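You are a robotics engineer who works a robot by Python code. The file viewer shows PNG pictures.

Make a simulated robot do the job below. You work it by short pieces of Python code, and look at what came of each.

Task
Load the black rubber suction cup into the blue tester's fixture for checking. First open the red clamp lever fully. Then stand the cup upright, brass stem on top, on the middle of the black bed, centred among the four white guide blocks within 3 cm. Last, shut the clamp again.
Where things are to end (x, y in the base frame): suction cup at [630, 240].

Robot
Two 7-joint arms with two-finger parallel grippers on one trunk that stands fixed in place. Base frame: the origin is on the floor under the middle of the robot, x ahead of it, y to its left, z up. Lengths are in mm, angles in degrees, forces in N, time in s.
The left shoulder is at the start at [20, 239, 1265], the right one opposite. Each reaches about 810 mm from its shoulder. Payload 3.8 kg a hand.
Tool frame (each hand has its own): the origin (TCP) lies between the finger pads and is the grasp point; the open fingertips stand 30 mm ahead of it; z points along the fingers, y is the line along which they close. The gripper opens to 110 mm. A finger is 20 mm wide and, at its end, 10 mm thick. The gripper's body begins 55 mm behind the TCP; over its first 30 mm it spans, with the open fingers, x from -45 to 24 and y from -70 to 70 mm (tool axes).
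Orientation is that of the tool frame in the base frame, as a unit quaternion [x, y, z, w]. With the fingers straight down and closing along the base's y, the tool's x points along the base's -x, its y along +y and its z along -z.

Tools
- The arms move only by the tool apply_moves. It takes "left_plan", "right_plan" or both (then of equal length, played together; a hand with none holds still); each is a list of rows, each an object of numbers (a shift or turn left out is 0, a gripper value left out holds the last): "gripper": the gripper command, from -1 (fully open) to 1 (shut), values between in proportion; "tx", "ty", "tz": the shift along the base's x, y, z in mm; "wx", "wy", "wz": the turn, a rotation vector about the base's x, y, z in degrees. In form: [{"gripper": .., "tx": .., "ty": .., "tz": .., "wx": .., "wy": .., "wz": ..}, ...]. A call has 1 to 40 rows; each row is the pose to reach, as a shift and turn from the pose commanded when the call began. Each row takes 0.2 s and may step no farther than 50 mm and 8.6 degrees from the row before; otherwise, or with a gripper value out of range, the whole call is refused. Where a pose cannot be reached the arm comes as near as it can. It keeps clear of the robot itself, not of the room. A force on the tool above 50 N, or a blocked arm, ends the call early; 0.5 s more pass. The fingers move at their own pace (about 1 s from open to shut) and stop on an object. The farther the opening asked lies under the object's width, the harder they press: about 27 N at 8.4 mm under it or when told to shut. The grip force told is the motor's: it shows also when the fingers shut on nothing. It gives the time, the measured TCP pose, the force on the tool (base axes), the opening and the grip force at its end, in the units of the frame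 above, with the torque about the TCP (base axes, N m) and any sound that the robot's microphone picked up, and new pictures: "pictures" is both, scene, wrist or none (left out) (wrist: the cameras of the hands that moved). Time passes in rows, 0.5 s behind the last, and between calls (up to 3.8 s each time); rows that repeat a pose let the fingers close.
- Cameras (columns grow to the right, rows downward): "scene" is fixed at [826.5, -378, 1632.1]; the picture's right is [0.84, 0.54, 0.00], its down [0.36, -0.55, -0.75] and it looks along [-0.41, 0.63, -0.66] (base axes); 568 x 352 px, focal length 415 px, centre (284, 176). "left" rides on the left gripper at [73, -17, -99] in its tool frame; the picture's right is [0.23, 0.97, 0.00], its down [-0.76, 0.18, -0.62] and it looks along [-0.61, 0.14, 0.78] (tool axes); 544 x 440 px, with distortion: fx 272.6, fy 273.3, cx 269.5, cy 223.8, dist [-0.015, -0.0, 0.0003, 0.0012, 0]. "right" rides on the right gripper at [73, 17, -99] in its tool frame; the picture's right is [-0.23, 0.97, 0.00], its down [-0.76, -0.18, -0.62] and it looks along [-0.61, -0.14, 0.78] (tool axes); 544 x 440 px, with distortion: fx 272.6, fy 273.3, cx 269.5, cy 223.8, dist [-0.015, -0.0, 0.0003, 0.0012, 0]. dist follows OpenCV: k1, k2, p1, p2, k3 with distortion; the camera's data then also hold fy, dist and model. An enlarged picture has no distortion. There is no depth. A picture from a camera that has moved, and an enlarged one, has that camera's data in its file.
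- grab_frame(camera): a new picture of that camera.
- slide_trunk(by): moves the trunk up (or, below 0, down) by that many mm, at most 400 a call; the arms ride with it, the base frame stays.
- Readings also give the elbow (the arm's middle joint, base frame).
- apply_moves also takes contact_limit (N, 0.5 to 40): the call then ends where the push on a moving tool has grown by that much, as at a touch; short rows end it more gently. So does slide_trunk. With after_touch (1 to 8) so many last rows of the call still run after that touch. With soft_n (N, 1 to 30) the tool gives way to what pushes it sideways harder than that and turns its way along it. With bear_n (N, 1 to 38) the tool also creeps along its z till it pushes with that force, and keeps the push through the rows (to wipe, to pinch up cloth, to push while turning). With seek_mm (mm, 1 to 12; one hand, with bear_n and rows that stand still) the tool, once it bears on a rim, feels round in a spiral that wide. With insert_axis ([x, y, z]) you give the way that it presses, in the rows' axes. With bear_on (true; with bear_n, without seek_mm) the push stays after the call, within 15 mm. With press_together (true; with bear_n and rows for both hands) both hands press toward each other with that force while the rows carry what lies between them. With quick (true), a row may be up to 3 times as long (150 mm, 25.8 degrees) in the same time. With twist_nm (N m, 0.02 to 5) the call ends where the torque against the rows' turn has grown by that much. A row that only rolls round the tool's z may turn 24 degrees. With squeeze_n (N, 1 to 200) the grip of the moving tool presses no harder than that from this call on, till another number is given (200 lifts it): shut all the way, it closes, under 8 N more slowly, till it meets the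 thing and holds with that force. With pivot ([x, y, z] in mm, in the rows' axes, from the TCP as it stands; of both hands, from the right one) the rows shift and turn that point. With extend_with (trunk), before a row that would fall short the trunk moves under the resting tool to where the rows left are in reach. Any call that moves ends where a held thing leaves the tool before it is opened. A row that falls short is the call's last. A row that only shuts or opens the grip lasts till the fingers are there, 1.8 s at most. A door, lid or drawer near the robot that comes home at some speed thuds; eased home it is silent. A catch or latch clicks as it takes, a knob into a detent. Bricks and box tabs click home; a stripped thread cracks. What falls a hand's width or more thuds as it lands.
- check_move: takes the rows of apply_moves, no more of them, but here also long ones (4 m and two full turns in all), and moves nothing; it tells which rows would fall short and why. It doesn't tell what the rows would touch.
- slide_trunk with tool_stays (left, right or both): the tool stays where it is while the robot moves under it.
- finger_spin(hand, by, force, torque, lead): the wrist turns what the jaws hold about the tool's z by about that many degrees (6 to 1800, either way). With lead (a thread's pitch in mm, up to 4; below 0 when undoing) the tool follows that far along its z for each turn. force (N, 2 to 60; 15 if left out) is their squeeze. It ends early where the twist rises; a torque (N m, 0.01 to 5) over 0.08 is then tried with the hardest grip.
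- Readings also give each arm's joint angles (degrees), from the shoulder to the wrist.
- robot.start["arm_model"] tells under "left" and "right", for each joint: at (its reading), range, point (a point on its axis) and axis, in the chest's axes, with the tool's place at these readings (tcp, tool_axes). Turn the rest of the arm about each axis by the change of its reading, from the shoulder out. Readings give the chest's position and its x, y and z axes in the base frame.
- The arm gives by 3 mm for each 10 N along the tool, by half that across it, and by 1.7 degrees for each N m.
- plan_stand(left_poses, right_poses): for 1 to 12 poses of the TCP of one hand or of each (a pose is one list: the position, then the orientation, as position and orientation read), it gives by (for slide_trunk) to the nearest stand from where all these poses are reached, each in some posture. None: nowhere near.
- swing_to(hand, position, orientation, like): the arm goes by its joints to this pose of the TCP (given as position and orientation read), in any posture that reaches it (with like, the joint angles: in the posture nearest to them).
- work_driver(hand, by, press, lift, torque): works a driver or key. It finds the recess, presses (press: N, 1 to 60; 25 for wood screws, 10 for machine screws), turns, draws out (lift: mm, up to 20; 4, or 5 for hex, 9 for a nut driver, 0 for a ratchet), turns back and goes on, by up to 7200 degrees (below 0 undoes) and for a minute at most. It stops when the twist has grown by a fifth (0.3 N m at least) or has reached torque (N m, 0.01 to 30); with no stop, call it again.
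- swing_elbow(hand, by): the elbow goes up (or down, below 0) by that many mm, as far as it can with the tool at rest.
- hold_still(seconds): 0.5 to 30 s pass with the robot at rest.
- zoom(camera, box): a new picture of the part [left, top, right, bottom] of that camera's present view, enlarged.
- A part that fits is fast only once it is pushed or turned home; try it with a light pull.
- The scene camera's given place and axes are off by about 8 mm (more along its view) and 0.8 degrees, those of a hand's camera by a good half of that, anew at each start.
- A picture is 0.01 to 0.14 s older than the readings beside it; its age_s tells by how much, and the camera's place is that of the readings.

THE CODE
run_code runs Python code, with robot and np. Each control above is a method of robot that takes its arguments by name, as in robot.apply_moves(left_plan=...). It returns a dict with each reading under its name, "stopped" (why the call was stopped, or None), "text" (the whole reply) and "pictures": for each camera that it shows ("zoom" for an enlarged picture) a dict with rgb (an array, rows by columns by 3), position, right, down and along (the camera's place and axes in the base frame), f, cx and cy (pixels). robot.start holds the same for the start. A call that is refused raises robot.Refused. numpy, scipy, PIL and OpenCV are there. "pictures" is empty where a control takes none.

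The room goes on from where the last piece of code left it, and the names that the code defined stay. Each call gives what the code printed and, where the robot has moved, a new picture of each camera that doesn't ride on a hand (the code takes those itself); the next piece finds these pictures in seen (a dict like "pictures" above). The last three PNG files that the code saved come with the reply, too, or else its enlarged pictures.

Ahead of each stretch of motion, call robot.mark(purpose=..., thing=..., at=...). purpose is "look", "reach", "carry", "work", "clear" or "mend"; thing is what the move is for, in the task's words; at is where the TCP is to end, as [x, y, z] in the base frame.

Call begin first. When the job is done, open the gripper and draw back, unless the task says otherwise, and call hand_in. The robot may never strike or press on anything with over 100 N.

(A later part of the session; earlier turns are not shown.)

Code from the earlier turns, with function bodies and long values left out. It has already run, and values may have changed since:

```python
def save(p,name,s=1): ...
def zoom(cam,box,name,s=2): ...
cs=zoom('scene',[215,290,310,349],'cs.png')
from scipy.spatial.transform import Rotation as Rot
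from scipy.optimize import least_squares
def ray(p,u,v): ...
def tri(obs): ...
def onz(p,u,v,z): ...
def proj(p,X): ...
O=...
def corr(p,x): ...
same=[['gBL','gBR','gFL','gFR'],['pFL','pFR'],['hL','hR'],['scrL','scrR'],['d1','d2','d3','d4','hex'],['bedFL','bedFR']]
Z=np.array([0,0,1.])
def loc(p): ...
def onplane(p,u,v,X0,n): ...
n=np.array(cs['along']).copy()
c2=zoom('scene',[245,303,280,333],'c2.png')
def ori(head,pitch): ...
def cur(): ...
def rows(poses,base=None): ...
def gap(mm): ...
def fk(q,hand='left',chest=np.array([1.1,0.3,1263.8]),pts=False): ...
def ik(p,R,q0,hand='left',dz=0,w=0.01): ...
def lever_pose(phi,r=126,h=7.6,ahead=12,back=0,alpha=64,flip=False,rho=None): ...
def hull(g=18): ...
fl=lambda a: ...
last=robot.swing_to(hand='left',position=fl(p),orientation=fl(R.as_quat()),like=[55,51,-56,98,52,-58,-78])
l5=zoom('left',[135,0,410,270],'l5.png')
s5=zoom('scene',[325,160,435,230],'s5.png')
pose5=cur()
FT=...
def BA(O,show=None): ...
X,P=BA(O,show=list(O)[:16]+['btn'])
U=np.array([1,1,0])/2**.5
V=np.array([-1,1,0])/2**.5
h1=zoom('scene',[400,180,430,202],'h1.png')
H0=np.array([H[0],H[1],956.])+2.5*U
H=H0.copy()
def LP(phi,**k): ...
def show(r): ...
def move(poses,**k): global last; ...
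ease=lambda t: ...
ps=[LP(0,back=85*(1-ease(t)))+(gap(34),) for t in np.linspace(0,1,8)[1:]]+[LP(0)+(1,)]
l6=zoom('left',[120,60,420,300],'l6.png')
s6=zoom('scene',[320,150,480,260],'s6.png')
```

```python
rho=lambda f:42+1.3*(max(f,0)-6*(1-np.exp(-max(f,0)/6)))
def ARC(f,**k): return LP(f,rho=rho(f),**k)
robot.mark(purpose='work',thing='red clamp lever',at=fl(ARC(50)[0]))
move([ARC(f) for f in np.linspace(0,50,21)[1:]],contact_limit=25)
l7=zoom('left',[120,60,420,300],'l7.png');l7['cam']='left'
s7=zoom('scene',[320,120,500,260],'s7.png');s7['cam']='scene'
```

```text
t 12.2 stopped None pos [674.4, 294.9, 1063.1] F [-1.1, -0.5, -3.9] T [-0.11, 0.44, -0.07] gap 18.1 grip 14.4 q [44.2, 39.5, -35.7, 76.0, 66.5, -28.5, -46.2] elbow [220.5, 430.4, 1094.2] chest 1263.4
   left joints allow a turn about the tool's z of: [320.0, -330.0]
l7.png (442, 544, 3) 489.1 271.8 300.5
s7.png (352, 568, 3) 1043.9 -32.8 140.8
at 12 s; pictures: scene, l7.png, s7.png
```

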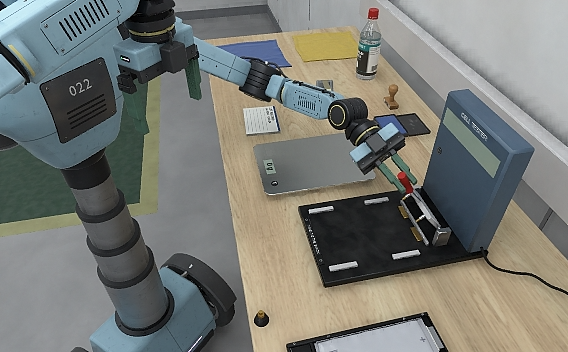

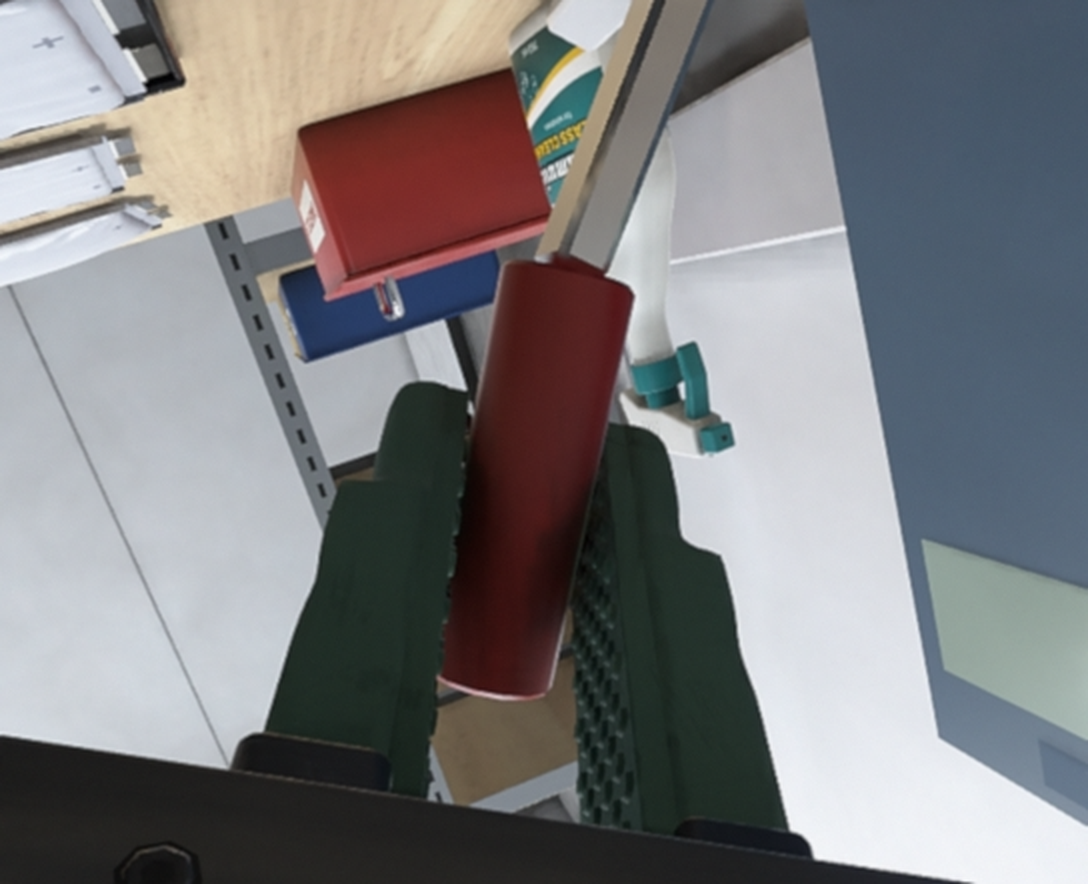

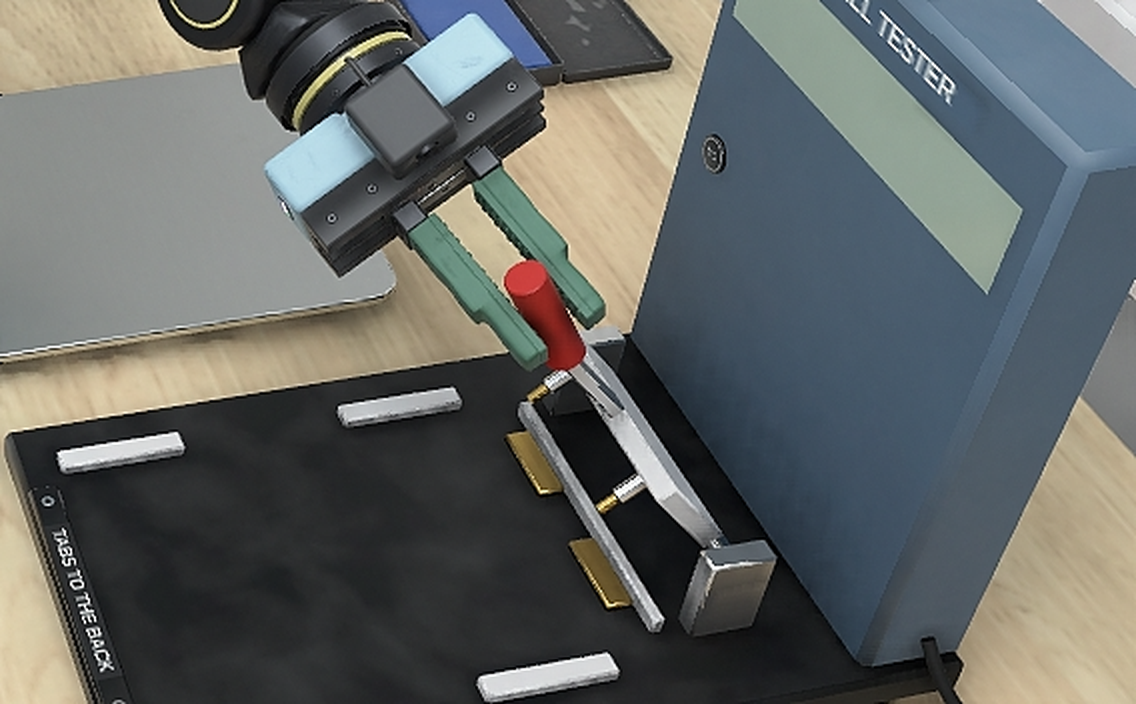

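```python
def phi_now():
    p,R=cur();c=p+R.apply([0,0,13])-H0
    f=np.degrees(np.arctan2(c[2],-c@U)-np.arctan2(9,128));a=np.radians(f+4);n=U*np.sin(a)+Z*np.cos(a);e=-U*np.cos(a)+Z*np.sin(a)
    F=np.array(last['left_contact_force']);print('phi',round(f,1),'r',round(np.hypot(c[2],c@U),1),'v',round(c@V,1),'F tang/rad/side',np.array([F@n,F@e,F@V]));return f
phi_now()
robot.mark(purpose='work',thing='red clamp lever',at=fl(ARC(90)[0]))
move([ARC(f) for f in np.linspace(50,90,33)[1:]],contact_limit=9)
phi_now()
l8=zoom('left',[120,60,420,300],'l8.png');l8['cam']='left'
s8=zoom('scene',[320,120,500,260],'s8.png');s8['cam']='scene'
```

```text
phi 49.8 r 127.5 v 0.4 F tang/rad/side [-3.2 -2.5  0.4]
t 19.3 stopped stopped in row 32 (left hand): the force on the tool changed by as much as was asked; the commanded pose now lies on the row's line, as far along as the tool got pos [732.2, 344.0, 1093.2] F [-2.1, -1.7, 1.0] T [-0.16, 0.17, -0.07] gap 18.1 grip 13.4 q [54.8, 14.6, -12.0, 60.2, 4.6, -58.6, 21.7] elbow [294.9, 315.7, 1106.7] chest 1263.5
   left joints allow a turn about the tool's z of: [260.0, -260.0]
   stopped in row 32 (left hand): the force on the tool changed by as much as was asked; the commanded pose now lies on the row's line, as far along as the tool got
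phi 88.2 r 130.1 v -0.0 F tang/rad/side [-2.7  0.9  0.3]
l8.png (442, 544, 3) 489.1 271.8 300.5
s8.png (352, 568, 3) 1043.9 -32.8 140.8
at 19 s; pictures: scene, l8.png, s8.png
```

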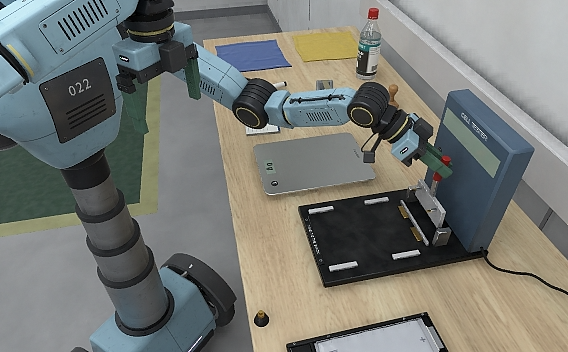

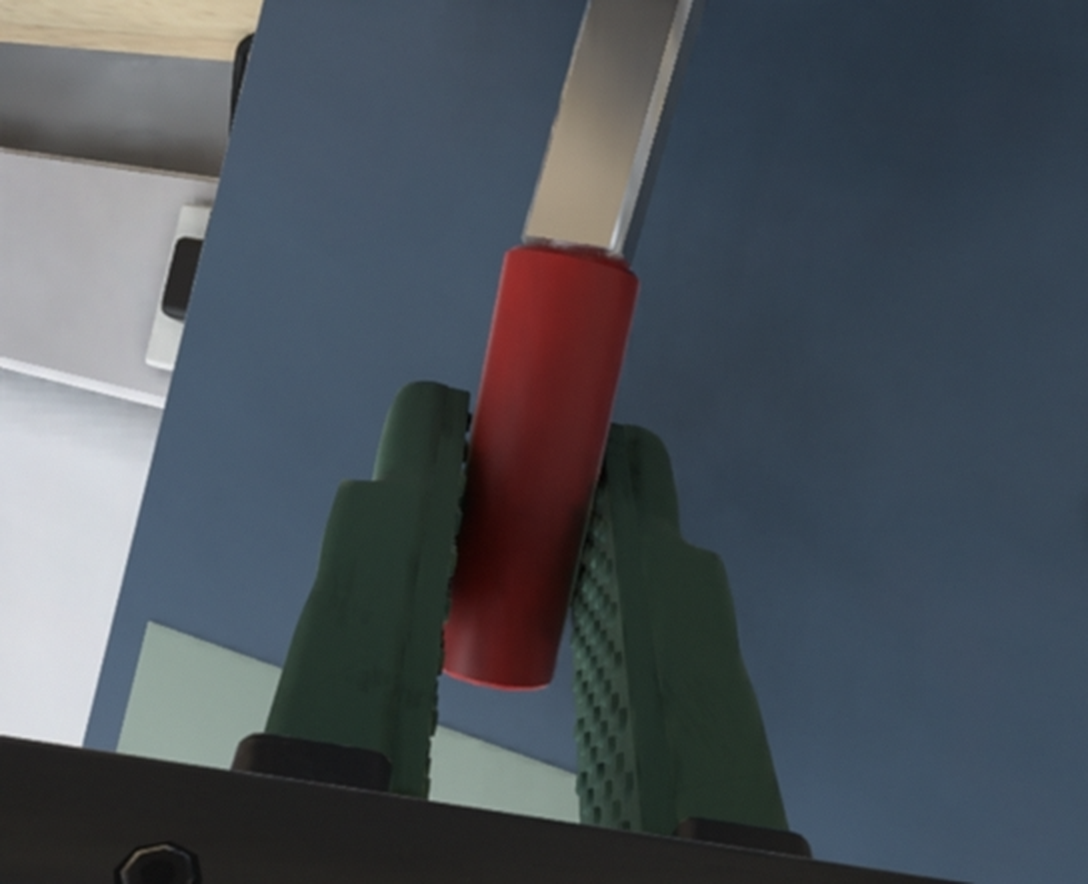

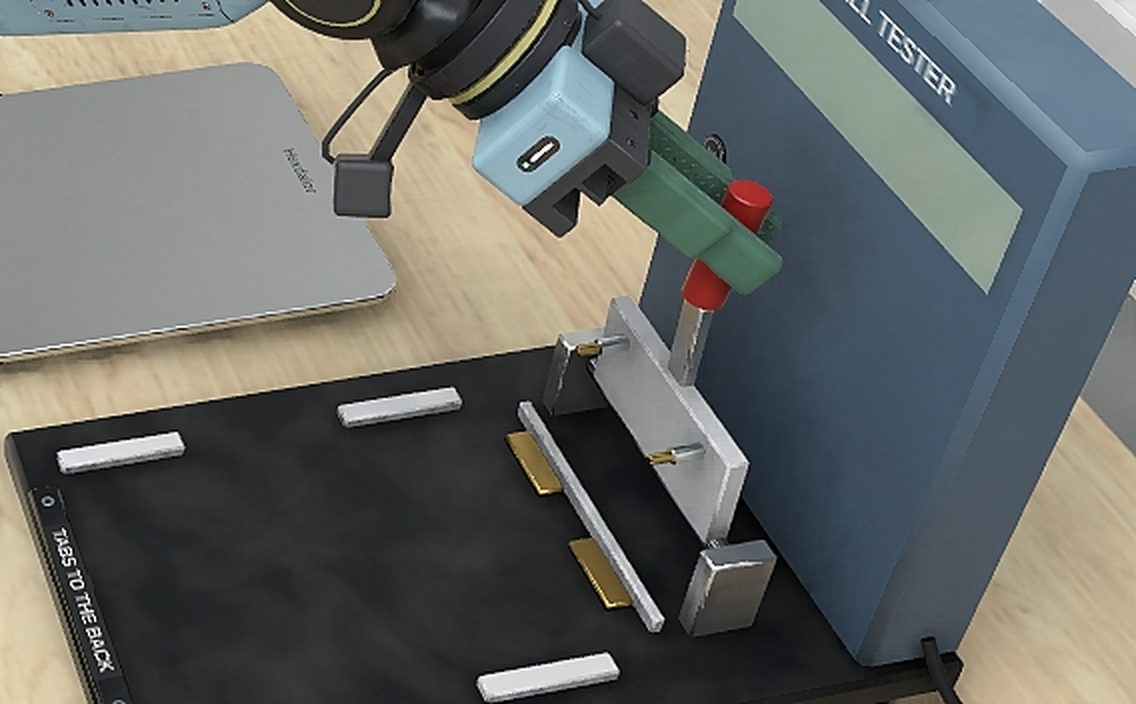

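```python
def lever_angle(p,u,v):
    t=onplane(corr(p,X),u,v,H0,V)-H0
    return np.degrees(np.arctan2(t[2],-t@U)-np.arctan2(12.9,149.8)),np.hypot(t[2],t@U)
print(lever_angle(s6,350,434),lever_angle(s7,525,277),lever_angle(s8,749,193))
p,R=cur();print([loc(x) for x in p+R.apply(hull(18))[:4]]);print('button',loc(P['btn']))
print(p-ARC(88.2)[0],np.degrees((R*ARC(88.2)[1].inv()).as_rotvec()))
s9=zoom('scene',[405,135,485,235],'s9.png');s9['cam']='scene'
```

```text
(np.float64(-0.3333423746587097), np.float64(149.4714461762097)) (np.float64(50.100487350083405), np.float64(151.05218937617983)) (np.float64(87.04111380635145), np.float64(151.2658778444162))
[array([  12.8,  -26.3, 1086.2]), array([  31.6,    6.6, 1083.6]), array([   2.6,  -21.8, 1069.6]), array([  21.3,   11.1, 1067. ])]
button [  42.6   79.6 1063. ]
[ 0.3 -0.2  1.9] [0.1 0.7 1.2]
s9.png (352, 568, 3) 1461.5 -282.7 144.3
at 19 s; pictures: s9.png
```

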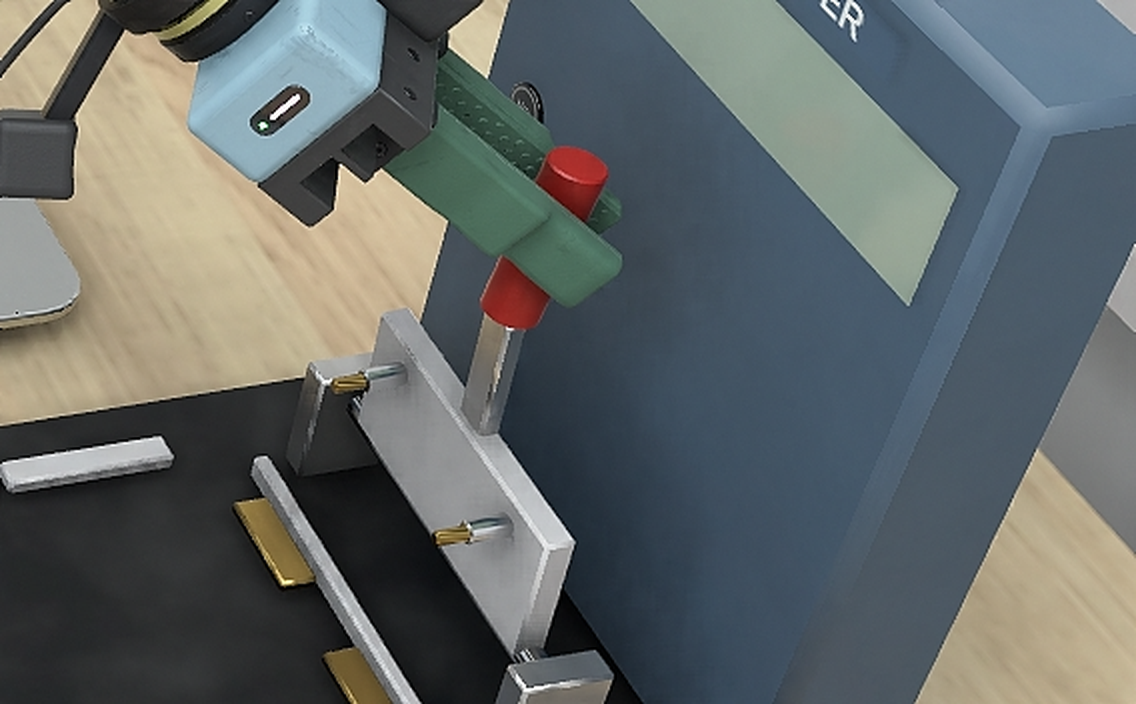

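```python
p,R=cur()
def about(p,R,d):
    Q=Rot.from_rotvec(V*np.radians(d));return H0+Q.apply(p-H0),Q*R
print(about(p,R,3.5)[0]-p)
robot.mark(purpose='work',thing='red clamp lever',at=fl(about(p,R,3.5)[0]))
move([about(p,R,d) for d in np.linspace(0,3.5,9)[1:]],contact_limit=9)
phi_now()
l8b=zoom('left',[120,60,420,300],'l8.png')
s9b=zoom('scene',[405,135,485,235],'s9.png');s9b['cam']='scene'
```

```text
[ 5.9  5.9 -0. ]
t 20.9 stopped stopped in row 6 (left hand): the force on the tool changed by as much as was asked; the commanded pose now lies on the row's line, as far along as the tool got pos [732.5, 344.2, 1093.4] F [-4.3, -2.8, 0.3] T [0.09, 0.0, -0.02] gap 18.0 grip 13.7 q [55.5, 14.7, -11.7, 59.3, 5.8, -59.4, 20.7] elbow [294.7, 316.3, 1109.0] chest 1264.3
   left joints allow a turn about the tool's z of: [260.0, -240.0]
   stopped in row 6 (left hand): the force on the tool changed by as much as was asked; the commanded pose now lies on the row's line, as far along as the tool got
phi 88.3 r 130.1 v -0.2 F tang/rad/side [-5.   0.1  1.1]
l8.png (442, 544, 3) 489.1 271.8 300.5
s9.png (352, 568, 3) 1461.5 -282.7 144.3
at 21 s; pictures: scene, l8.png, s9.png
```

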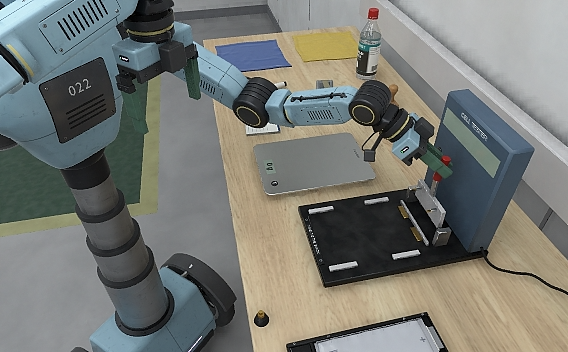

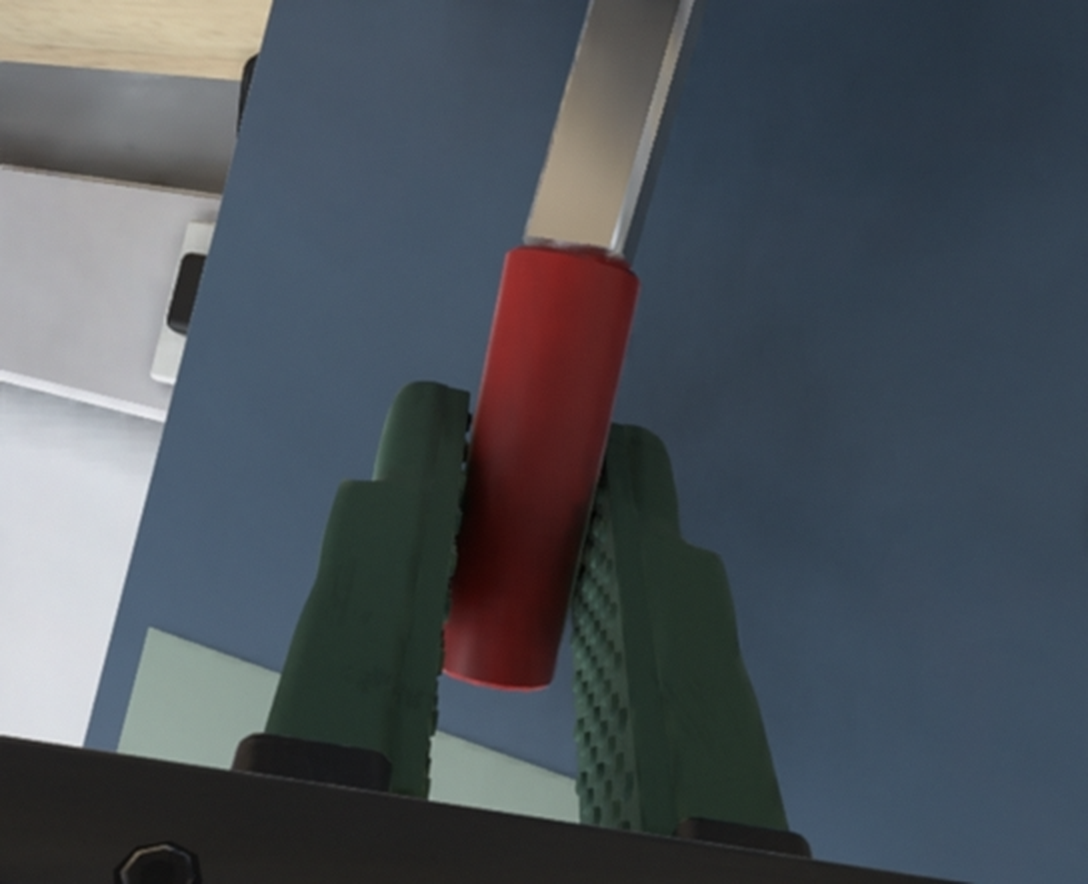

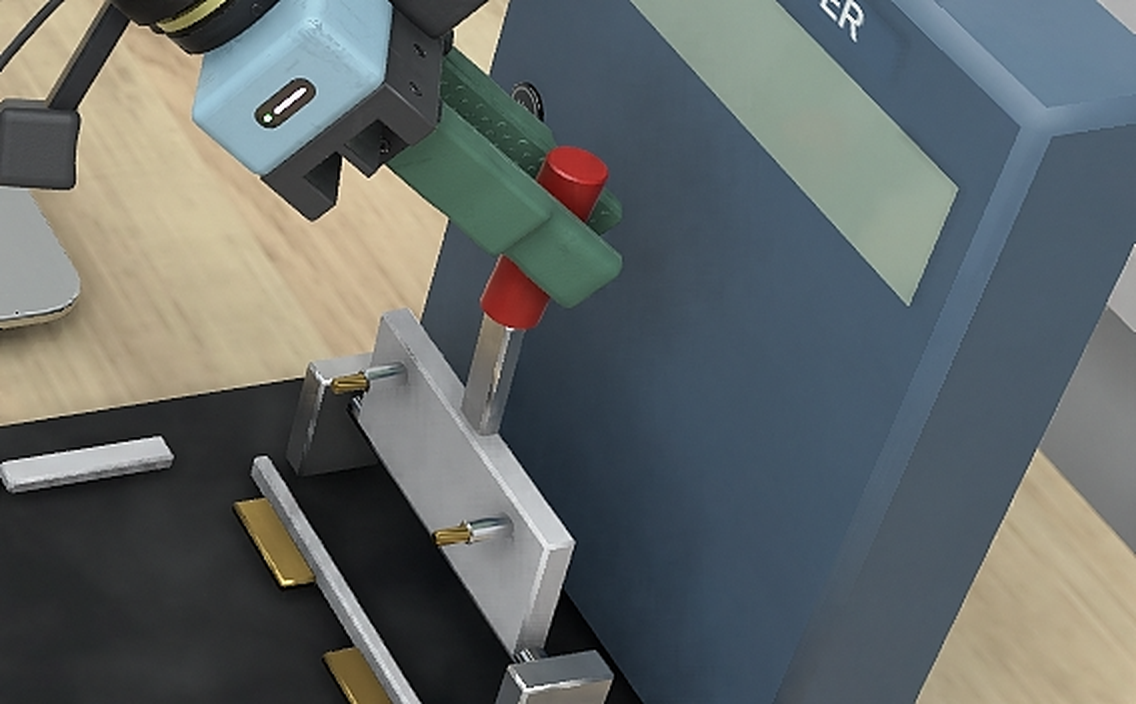

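```python
c2['cam']='scene';c=corr(c2,X)
vs=np.array([onz(c,u,v,929.6) for u,v in [(529,156),(572,178),(574,223),(531,246),(488,225),(486,180)]]);m=vs.mean(0)
print(m,np.degrees(np.arctan2(*(vs-m)[:,1::-1].T))%60,np.linalg.norm(vs-m,axis=1))
vs=np.array([onz(c,u,v,922.8) for u,v in [(608,208),(612,286),(537,324),(461,292),(459,213)]])
print(np.degrees(np.arctan2(*(vs-m)[:,1::-1].T))%60,np.linalg.norm((vs-m)[:,:2],axis=1))
print('nut bottom',onplane(c,538,366,vs[2],n))
from scipy.interpolate import BSpline
from scipy.spatial.transform import Slerp
def curve(ctrl,N):
    ctrl=np.array(ctrl,float);k=min(3,len(ctrl)-1);nn=len(ctrl)
    b=BSpline(np.r_[[0]*k,np.linspace(0,1,nn-k+1),[1]*k],ctrl,k)(np.linspace(0,1,600))
    s=np.r_[0,np.cumsum(np.linalg.norm(np.diff(b,axis=0),axis=1))];t=ease(np.linspace(0,1,N+1)[1:])*s[-1]
    return np.array([np.interp(t,s,b[:,i]) for i in range(3)]).T,t,s[-1]
def path(ctrl,R0,R1,N,s0=0,s1=0):
    pts,t,L=curve(ctrl,N);sl=Slerp([0,1],Rot.concatenate([R0,R1]))
    return [(q,sl(np.clip((a-s0)/(L-s0-s1),0,1))) for q,a in zip(pts,t)]
open_pose=cur()
p,R=cur();zb=-R.apply([0,0,1])
Rc=ori(5,76);cup=np.array([556.9,-55.7,918.])
gp=cup-Rc.apply([0,0,30]);pre=gp+[0,0,45]
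to_cup=path([p,p+zb*55,p+zb*95,pre+[15,90,70],pre+[0,0,35],pre],R,Rc,20,s0=45,s1=15)
for q,_ in to_cup: print(q)
print(robot.check_move(left_plan=rows(to_cup+[(gp,Rc)]))['text'])
```

```text
[556.9 -55.6 929.6] [6.4 4.9 4.4 6.5 5.5 5. ] [4.1 3.9 4.1 4.  3.9 4.1]
[3.5 4.4 7.4 7.8 6.4] [6.8 7.3 6.9 6.9 6.9]
nut bottom [560.9 -61.2 916.5]
[ 729.5  343.6 1095.5]
[ 721.   341.8 1101.6]
[ 707.5  338.5 1110.9]
[ 689.6  332.1 1122.1]
[ 669.8  316.4 1129.8]
[ 653.6  290.6 1129.2]
[ 640.1  260.3 1123.7]
[ 627.7  227.5 1116.1]
[ 615.8  193.2 1107.1]
[ 604.5  158.  1097.3]
[ 593.7  122.8 1087. ]
[ 583.8   88.3 1076.5]
[ 574.8   55.1 1066. ]
[ 567.    24.1 1055.5]
[ 560.4   -3.7 1044.8]
[ 555.3  -27.1 1033. ]
[ 551.9  -44.4 1019.8]
[ 550.1  -53.6 1006.1]
[549.7 -56.2 995.8]
[549.7 -56.3 992.1]
every row is in reach
at 21 s; pictures: scene
```

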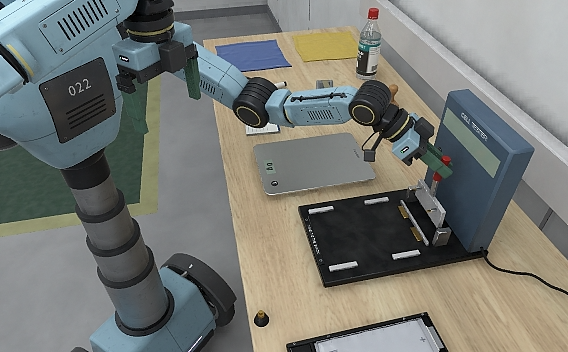

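```python
robot.mark(purpose='clear',thing='red clamp lever',at=fl(cur()[0]))
last=robot.apply_moves(left_plan=[{'gripper':gap(34)}]);show(last)
p,R=cur();zb=-R.apply([0,0,1])
Rc=ori(5.5,76);gp=cup-Rc.apply([0,0,30]);pre=gp+[0,0,35]
if last['left_finger_gap']>28:
    robot.mark(purpose='reach',thing='black rubber suction cup',at=fl(gp))
    move(path([p,p+zb*55,p+zb*95,pre+[15,90,75],pre+[0,0,35],pre],R,Rc,20,s0=45,s1=15))
l10=zoom('left',[170,90,370,250],'l10.png');l10['cam']='left'
s10=zoom('scene',[215,265,310,340],'s10.png');s10['cam']='scene'
s9c=zoom('scene',[405,135,485,235],'s9.png');s9c['cam']='scene'
pose10=cur();g10=last['left_finger_gap']
for x in (1,-1):
    for y in (-1,1):
        w=pose10[0]+pose10[1].apply([x*9.3,y*(g10/2+.85),30]);print(x,y,proj(corr(l10,X),w),proj(corr(s10,X),w))
for k in ('cuptop','cupbase'): print(k,proj(corr(l10,X),P[k]))
```

```text
t 22.3 stopped None pos [732.4, 344.5, 1093.3] F [-0.3, 0.6, -1.1] T [0.02, -0.04, 0.0] gap 34.0 grip 0.1 q [55.4, 14.7, -11.8, 59.6, 5.8, -59.6, 20.8] elbow [293.2, 316.0, 1107.9] chest 1265.6
   left joints allow a turn about the tool's z of: [260.0, -240.0]
t 26.6 stopped None pos [549.1, -56.4, 981.0] F [-0.4, 0.8, -0.3] T [-0.01, 0.0, -0.01] gap 34.0 grip 0.0 q [55.8, -15.5, -41.1, 54.3, 16.1, -96.7, 48.3] elbow [284.2, 135.8, 1112.9] chest 1265.2
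   left joints allow a turn about the tool's z of: [240.0, -40.0]
l10.png (442, 544, 3) 737.3 271.1 367.0
s10.png (352, 568, 3) 1948.7 384.9 -417.7
s9.png (352, 568, 3) 1461.5 -282.7 144.3
1 -1 [355.1 397.4] [460.2 434.9]
1 1 [716.9 474.9] [549.3 292.4]
-1 -1 [326.8 561.7] [539.9 459.8]
-1 1 [663.4 628.2] [627.6 314.8]
cuptop [528.6 382.6]
cupbase [543.8 226.2]
at 27 s; pictures: scene, l10.png, s10.png, s9.png
```

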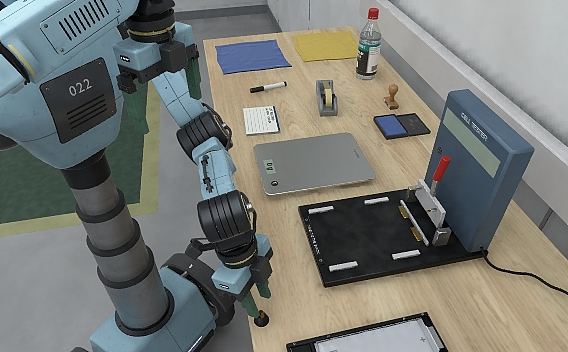

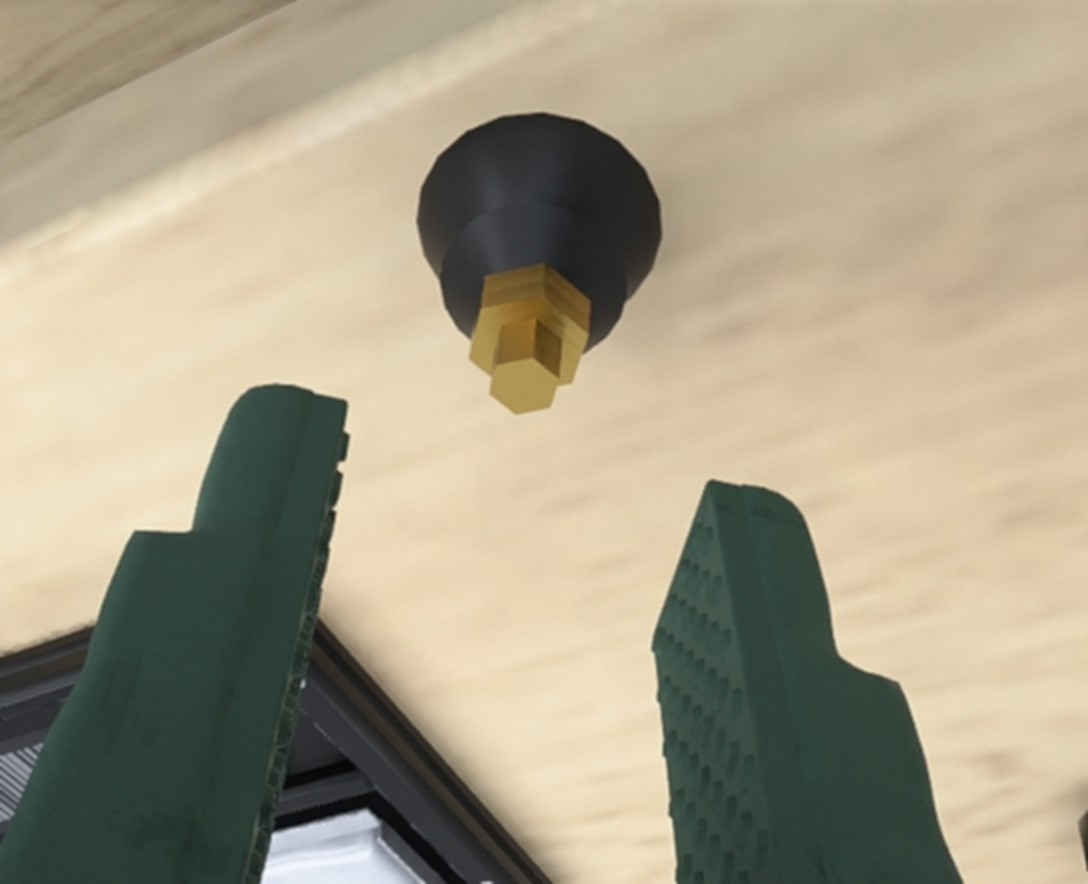

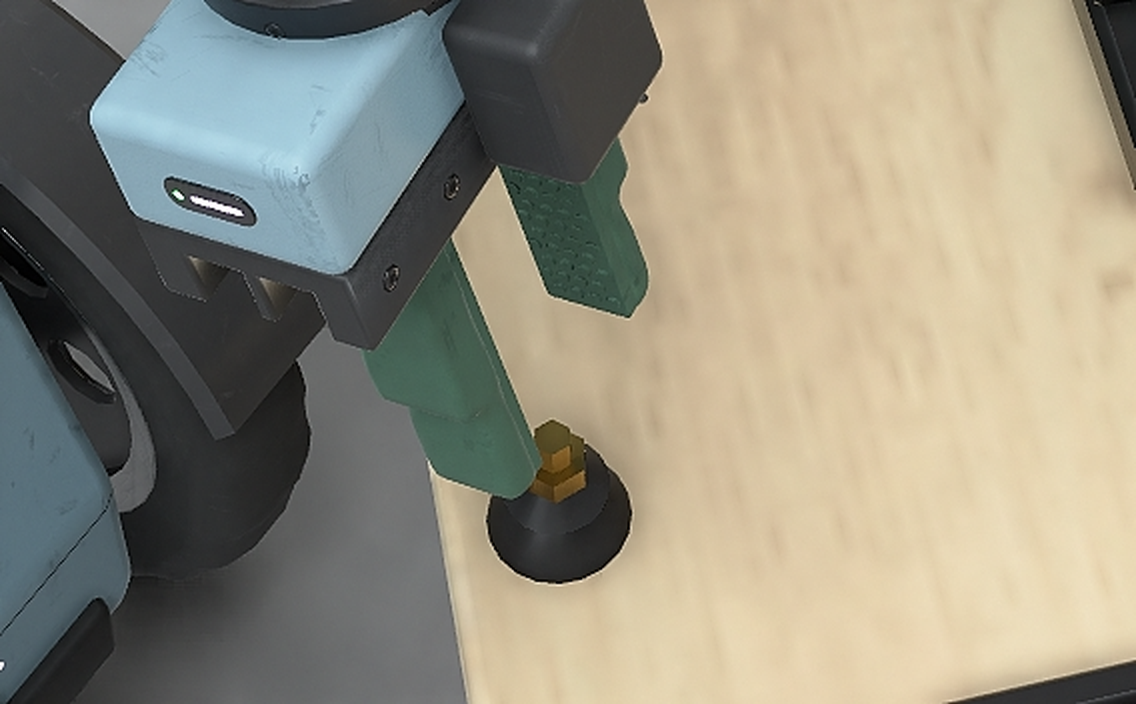

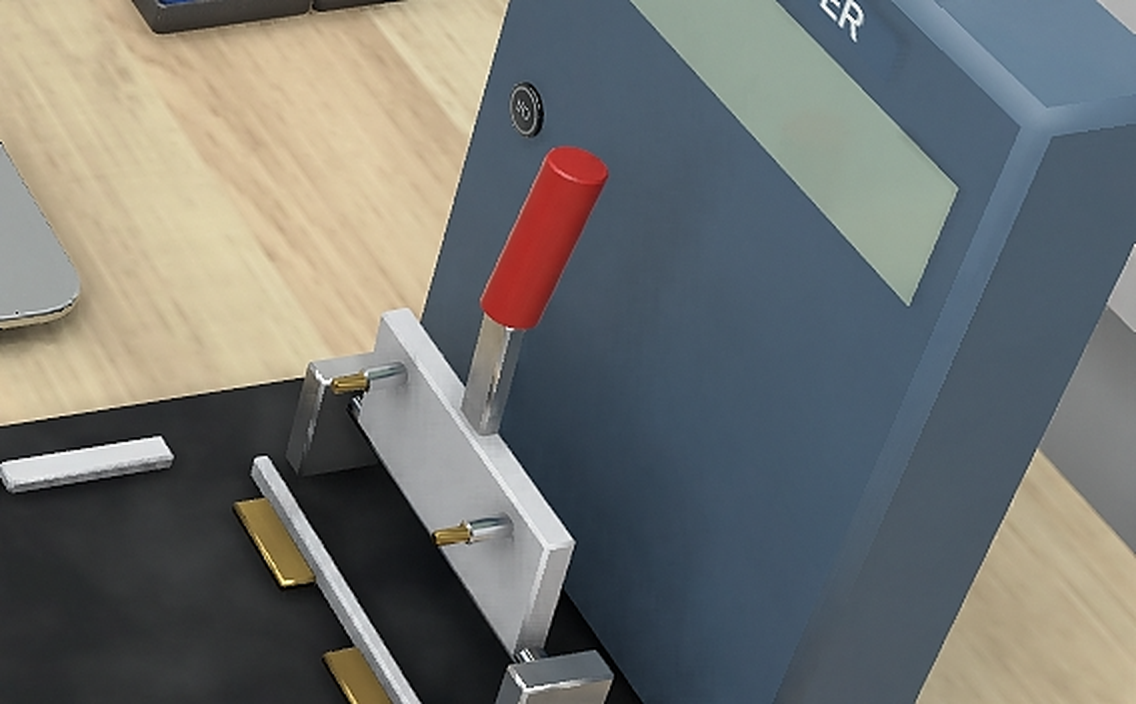

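```python
print(tri([(corr(l10,X),524,386),(corr(cs,X),548,258)]),tri([(corr(l10,X),539,227),(corr(cs,X),556,358)]))
gp=np.array([556.9,-55.9,917.5])-Rc.apply([0,0,30])
p,R=cur()
robot.mark(purpose='reach',thing='black rubber suction cup',at=fl(gp))
move(path([p,gp],R,Rc,5)+[(gp,Rc,1)],squeeze_n=12)
l11=zoom('left',[170,90,370,250],'l11.png');l11['cam']='left'
s11=zoom('scene',[215,265,310,340],'s11.png');s11['cam']='scene'
```

```text
(array([557.1, -56.1, 930.2]), array([0.1, 0.1])) (array([556.9, -56.1, 900.2]), array([0.2, 0.2]))
t 29.4 stopped None pos [550.0, -56.2, 947.6] F [-0.5, 0.2, -0.3] T [-0.01, -0.01, 0.03] gap 13.1 grip 11.3 q [54.1, -15.8, -42.1, 50.5, 15.0, -91.5, 47.6] elbow [281.0, 134.7, 1103.4] chest 1265.2
   left joints allow a turn about the tool's z of: [240.0, -40.0]
l11.png (442, 544, 3) 737.3 271.1 367.0
s11.png (352, 568, 3) 1948.7 384.9 -417.7
at 29 s; pictures: scene, l11.png, s11.png
```

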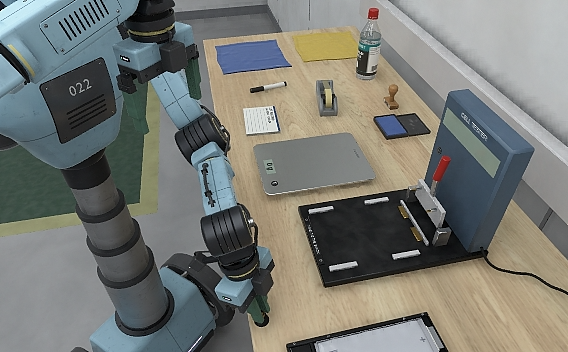

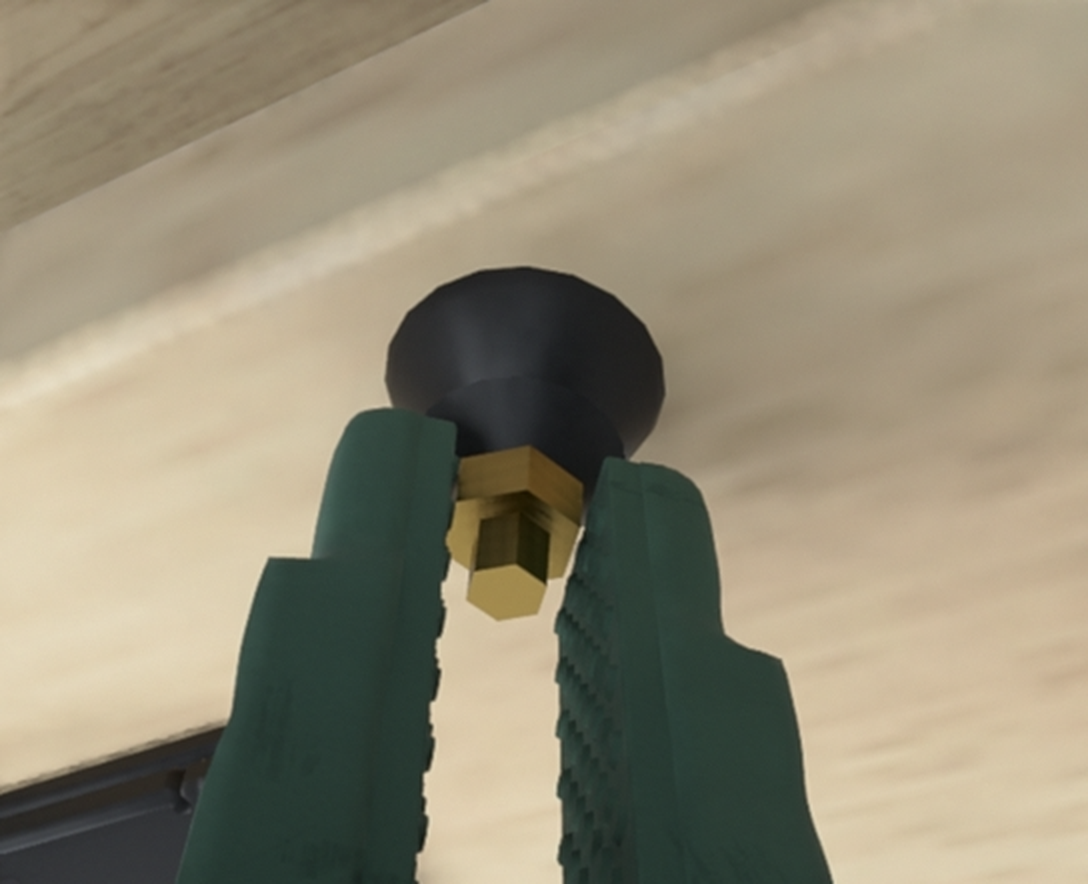

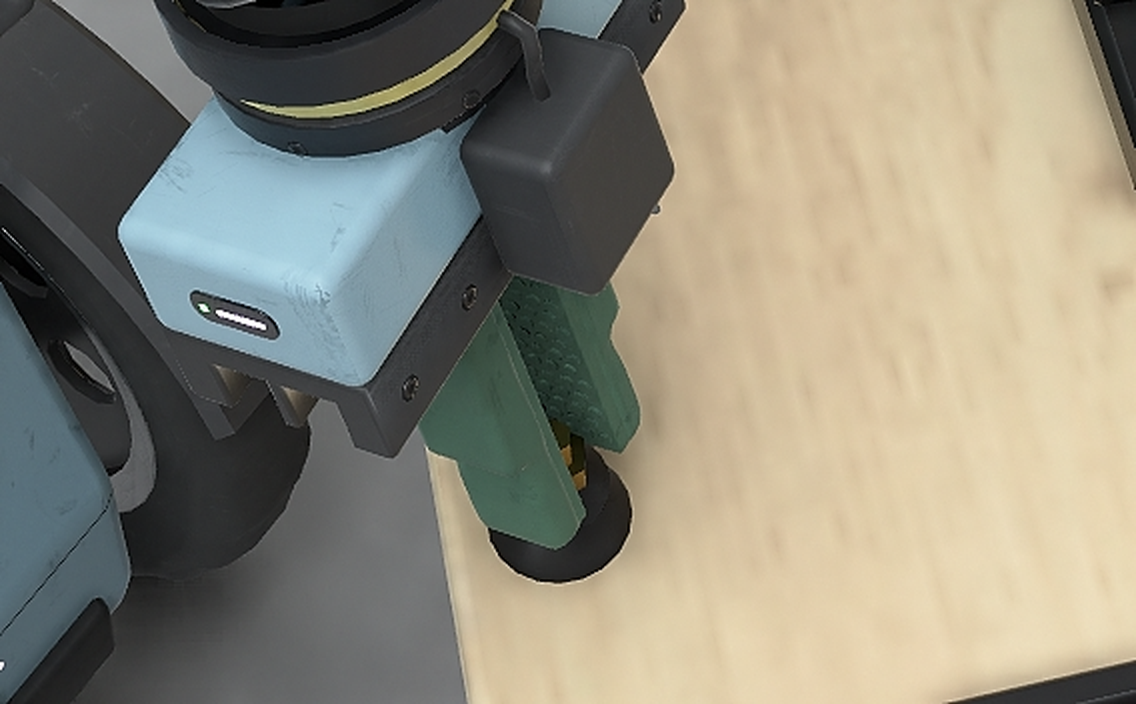

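```python
p,R=cur();off=p-np.array([556.9,-56.1,900.]);grasp=(p,R)
tgt=np.array([629.5,235.5,920.])+off
robot.mark(purpose='carry',thing='black rubber suction cup',at=fl(tgt))
e=tgt+[0,0,10]
move(path([p,p+[0,0,40],p+[4,15,75],e+[-4,-15,55],e+[0,0,28],e],R,R,20))
l12=zoom('left',[170,90,370,250],'l12.png');l12['cam']='left'
s12=zoom('scene',[290,170,500,300],'s12.png');s12['cam']='scene'
```

```text
t 33.7 stopped None pos [623.0, 234.3, 975.5] F [-0.2, 0.0, 0.1] T [0.02, -0.02, 0.0] gap 13.0 grip 11.8 q [54.8, 13.7, -28.8, 59.6, 26.7, -93.3, 21.9] elbow [294.3, 299.9, 1102.0] chest 1262.8
   left joints allow a turn about the tool's z of: [210.0, -180.0]
l12.png (442, 544, 3) 737.3 271.1 367.0
s12.png (352, 568, 3) 1123.0 -16.2 16.4
at 34 s; pictures: scene, l12.png, s12.png
```

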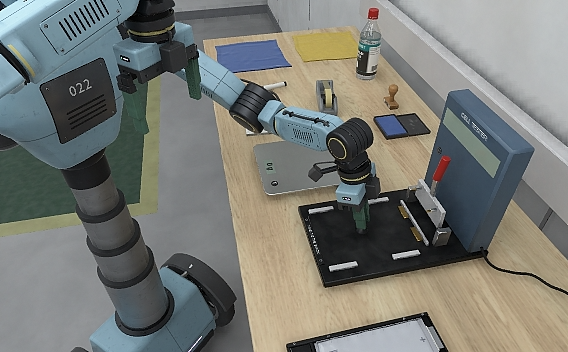

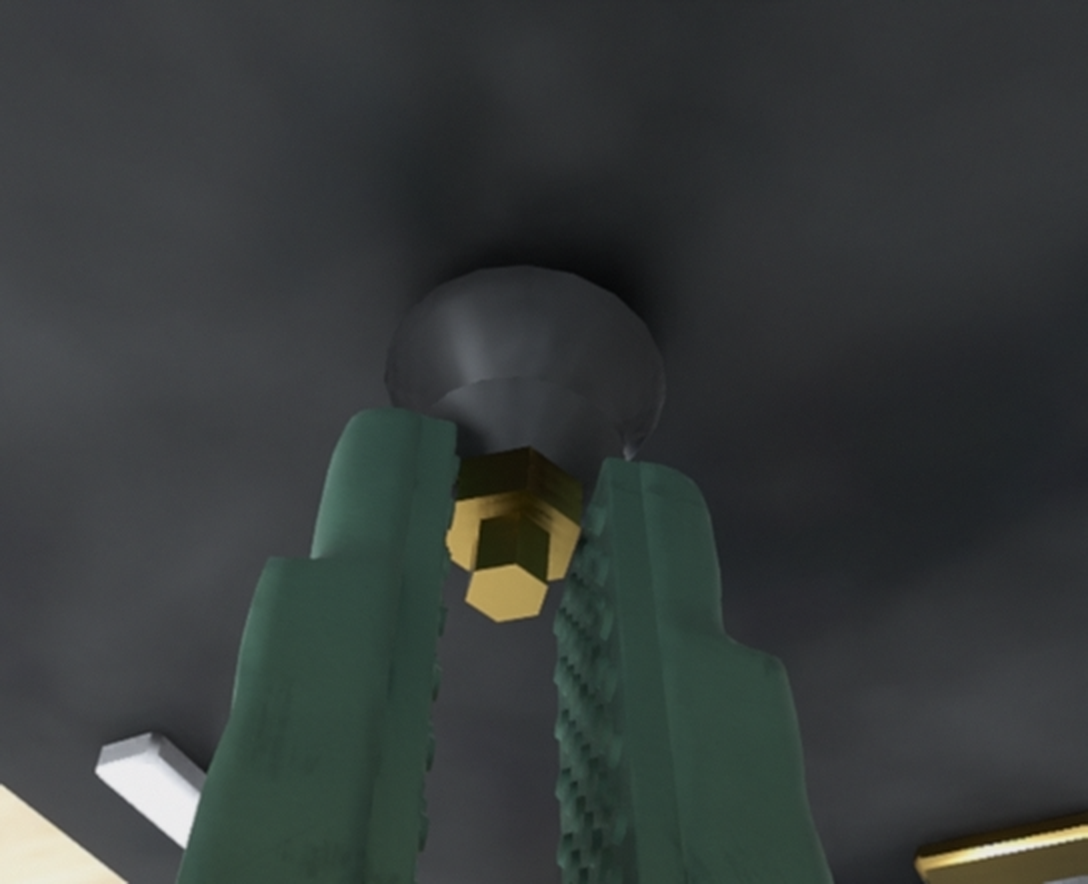

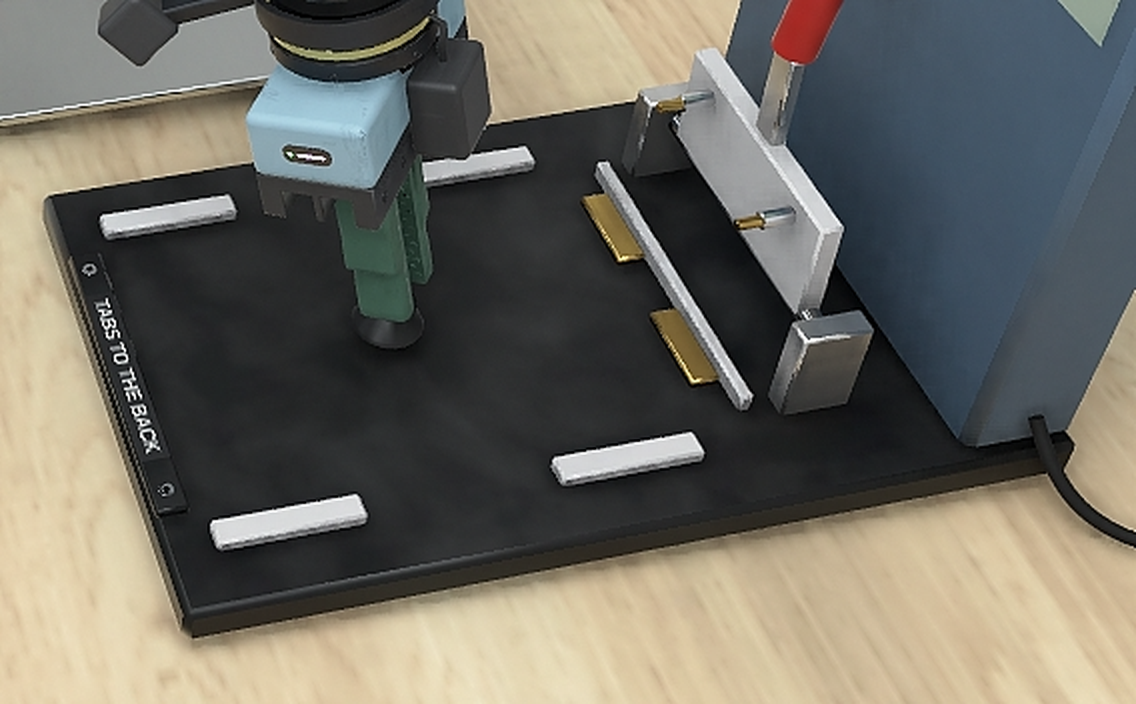

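```python
p,R=cur()
robot.mark(purpose='carry',thing='black rubber suction cup',at=fl(tgt))
move([(p+np.array([0,1.0*min(1,d/4),-d]),R) for d in np.linspace(0,11,9)[1:]],contact_limit=3)
print('cup base',cur()[0]-off)
l12=zoom('left',[170,90,370,250],'l12.png');l12['cam']='left'
```

```text
t 35.8 stopped stopped in row 8 (left hand): the force on the tool changed by as much as was asked; the commanded pose now lies on the row's line, as far along as the tool got pos [622.6, 235.5, 969.4] F [-0.5, 0.2, 0.3] T [0.01, -0.02, -0.01] gap 13.0 grip 11.6 q [54.3, 13.7, -28.8, 59.2, 26.6, -92.4, 21.8] elbow [289.8, 299.7, 1100.6] chest 1262.8
   left joints allow a turn about the tool's z of: [210.0, -180.0]
   stopped in row 8 (left hand): the force on the tool changed by as much as was asked; the commanded pose now lies on the row's line, as far along as the tool got
cup base [629.5 235.6 921.8]
l12.png (442, 544, 3) 737.3 271.1 367.0
at 36 s; pictures: scene, l12.png
```

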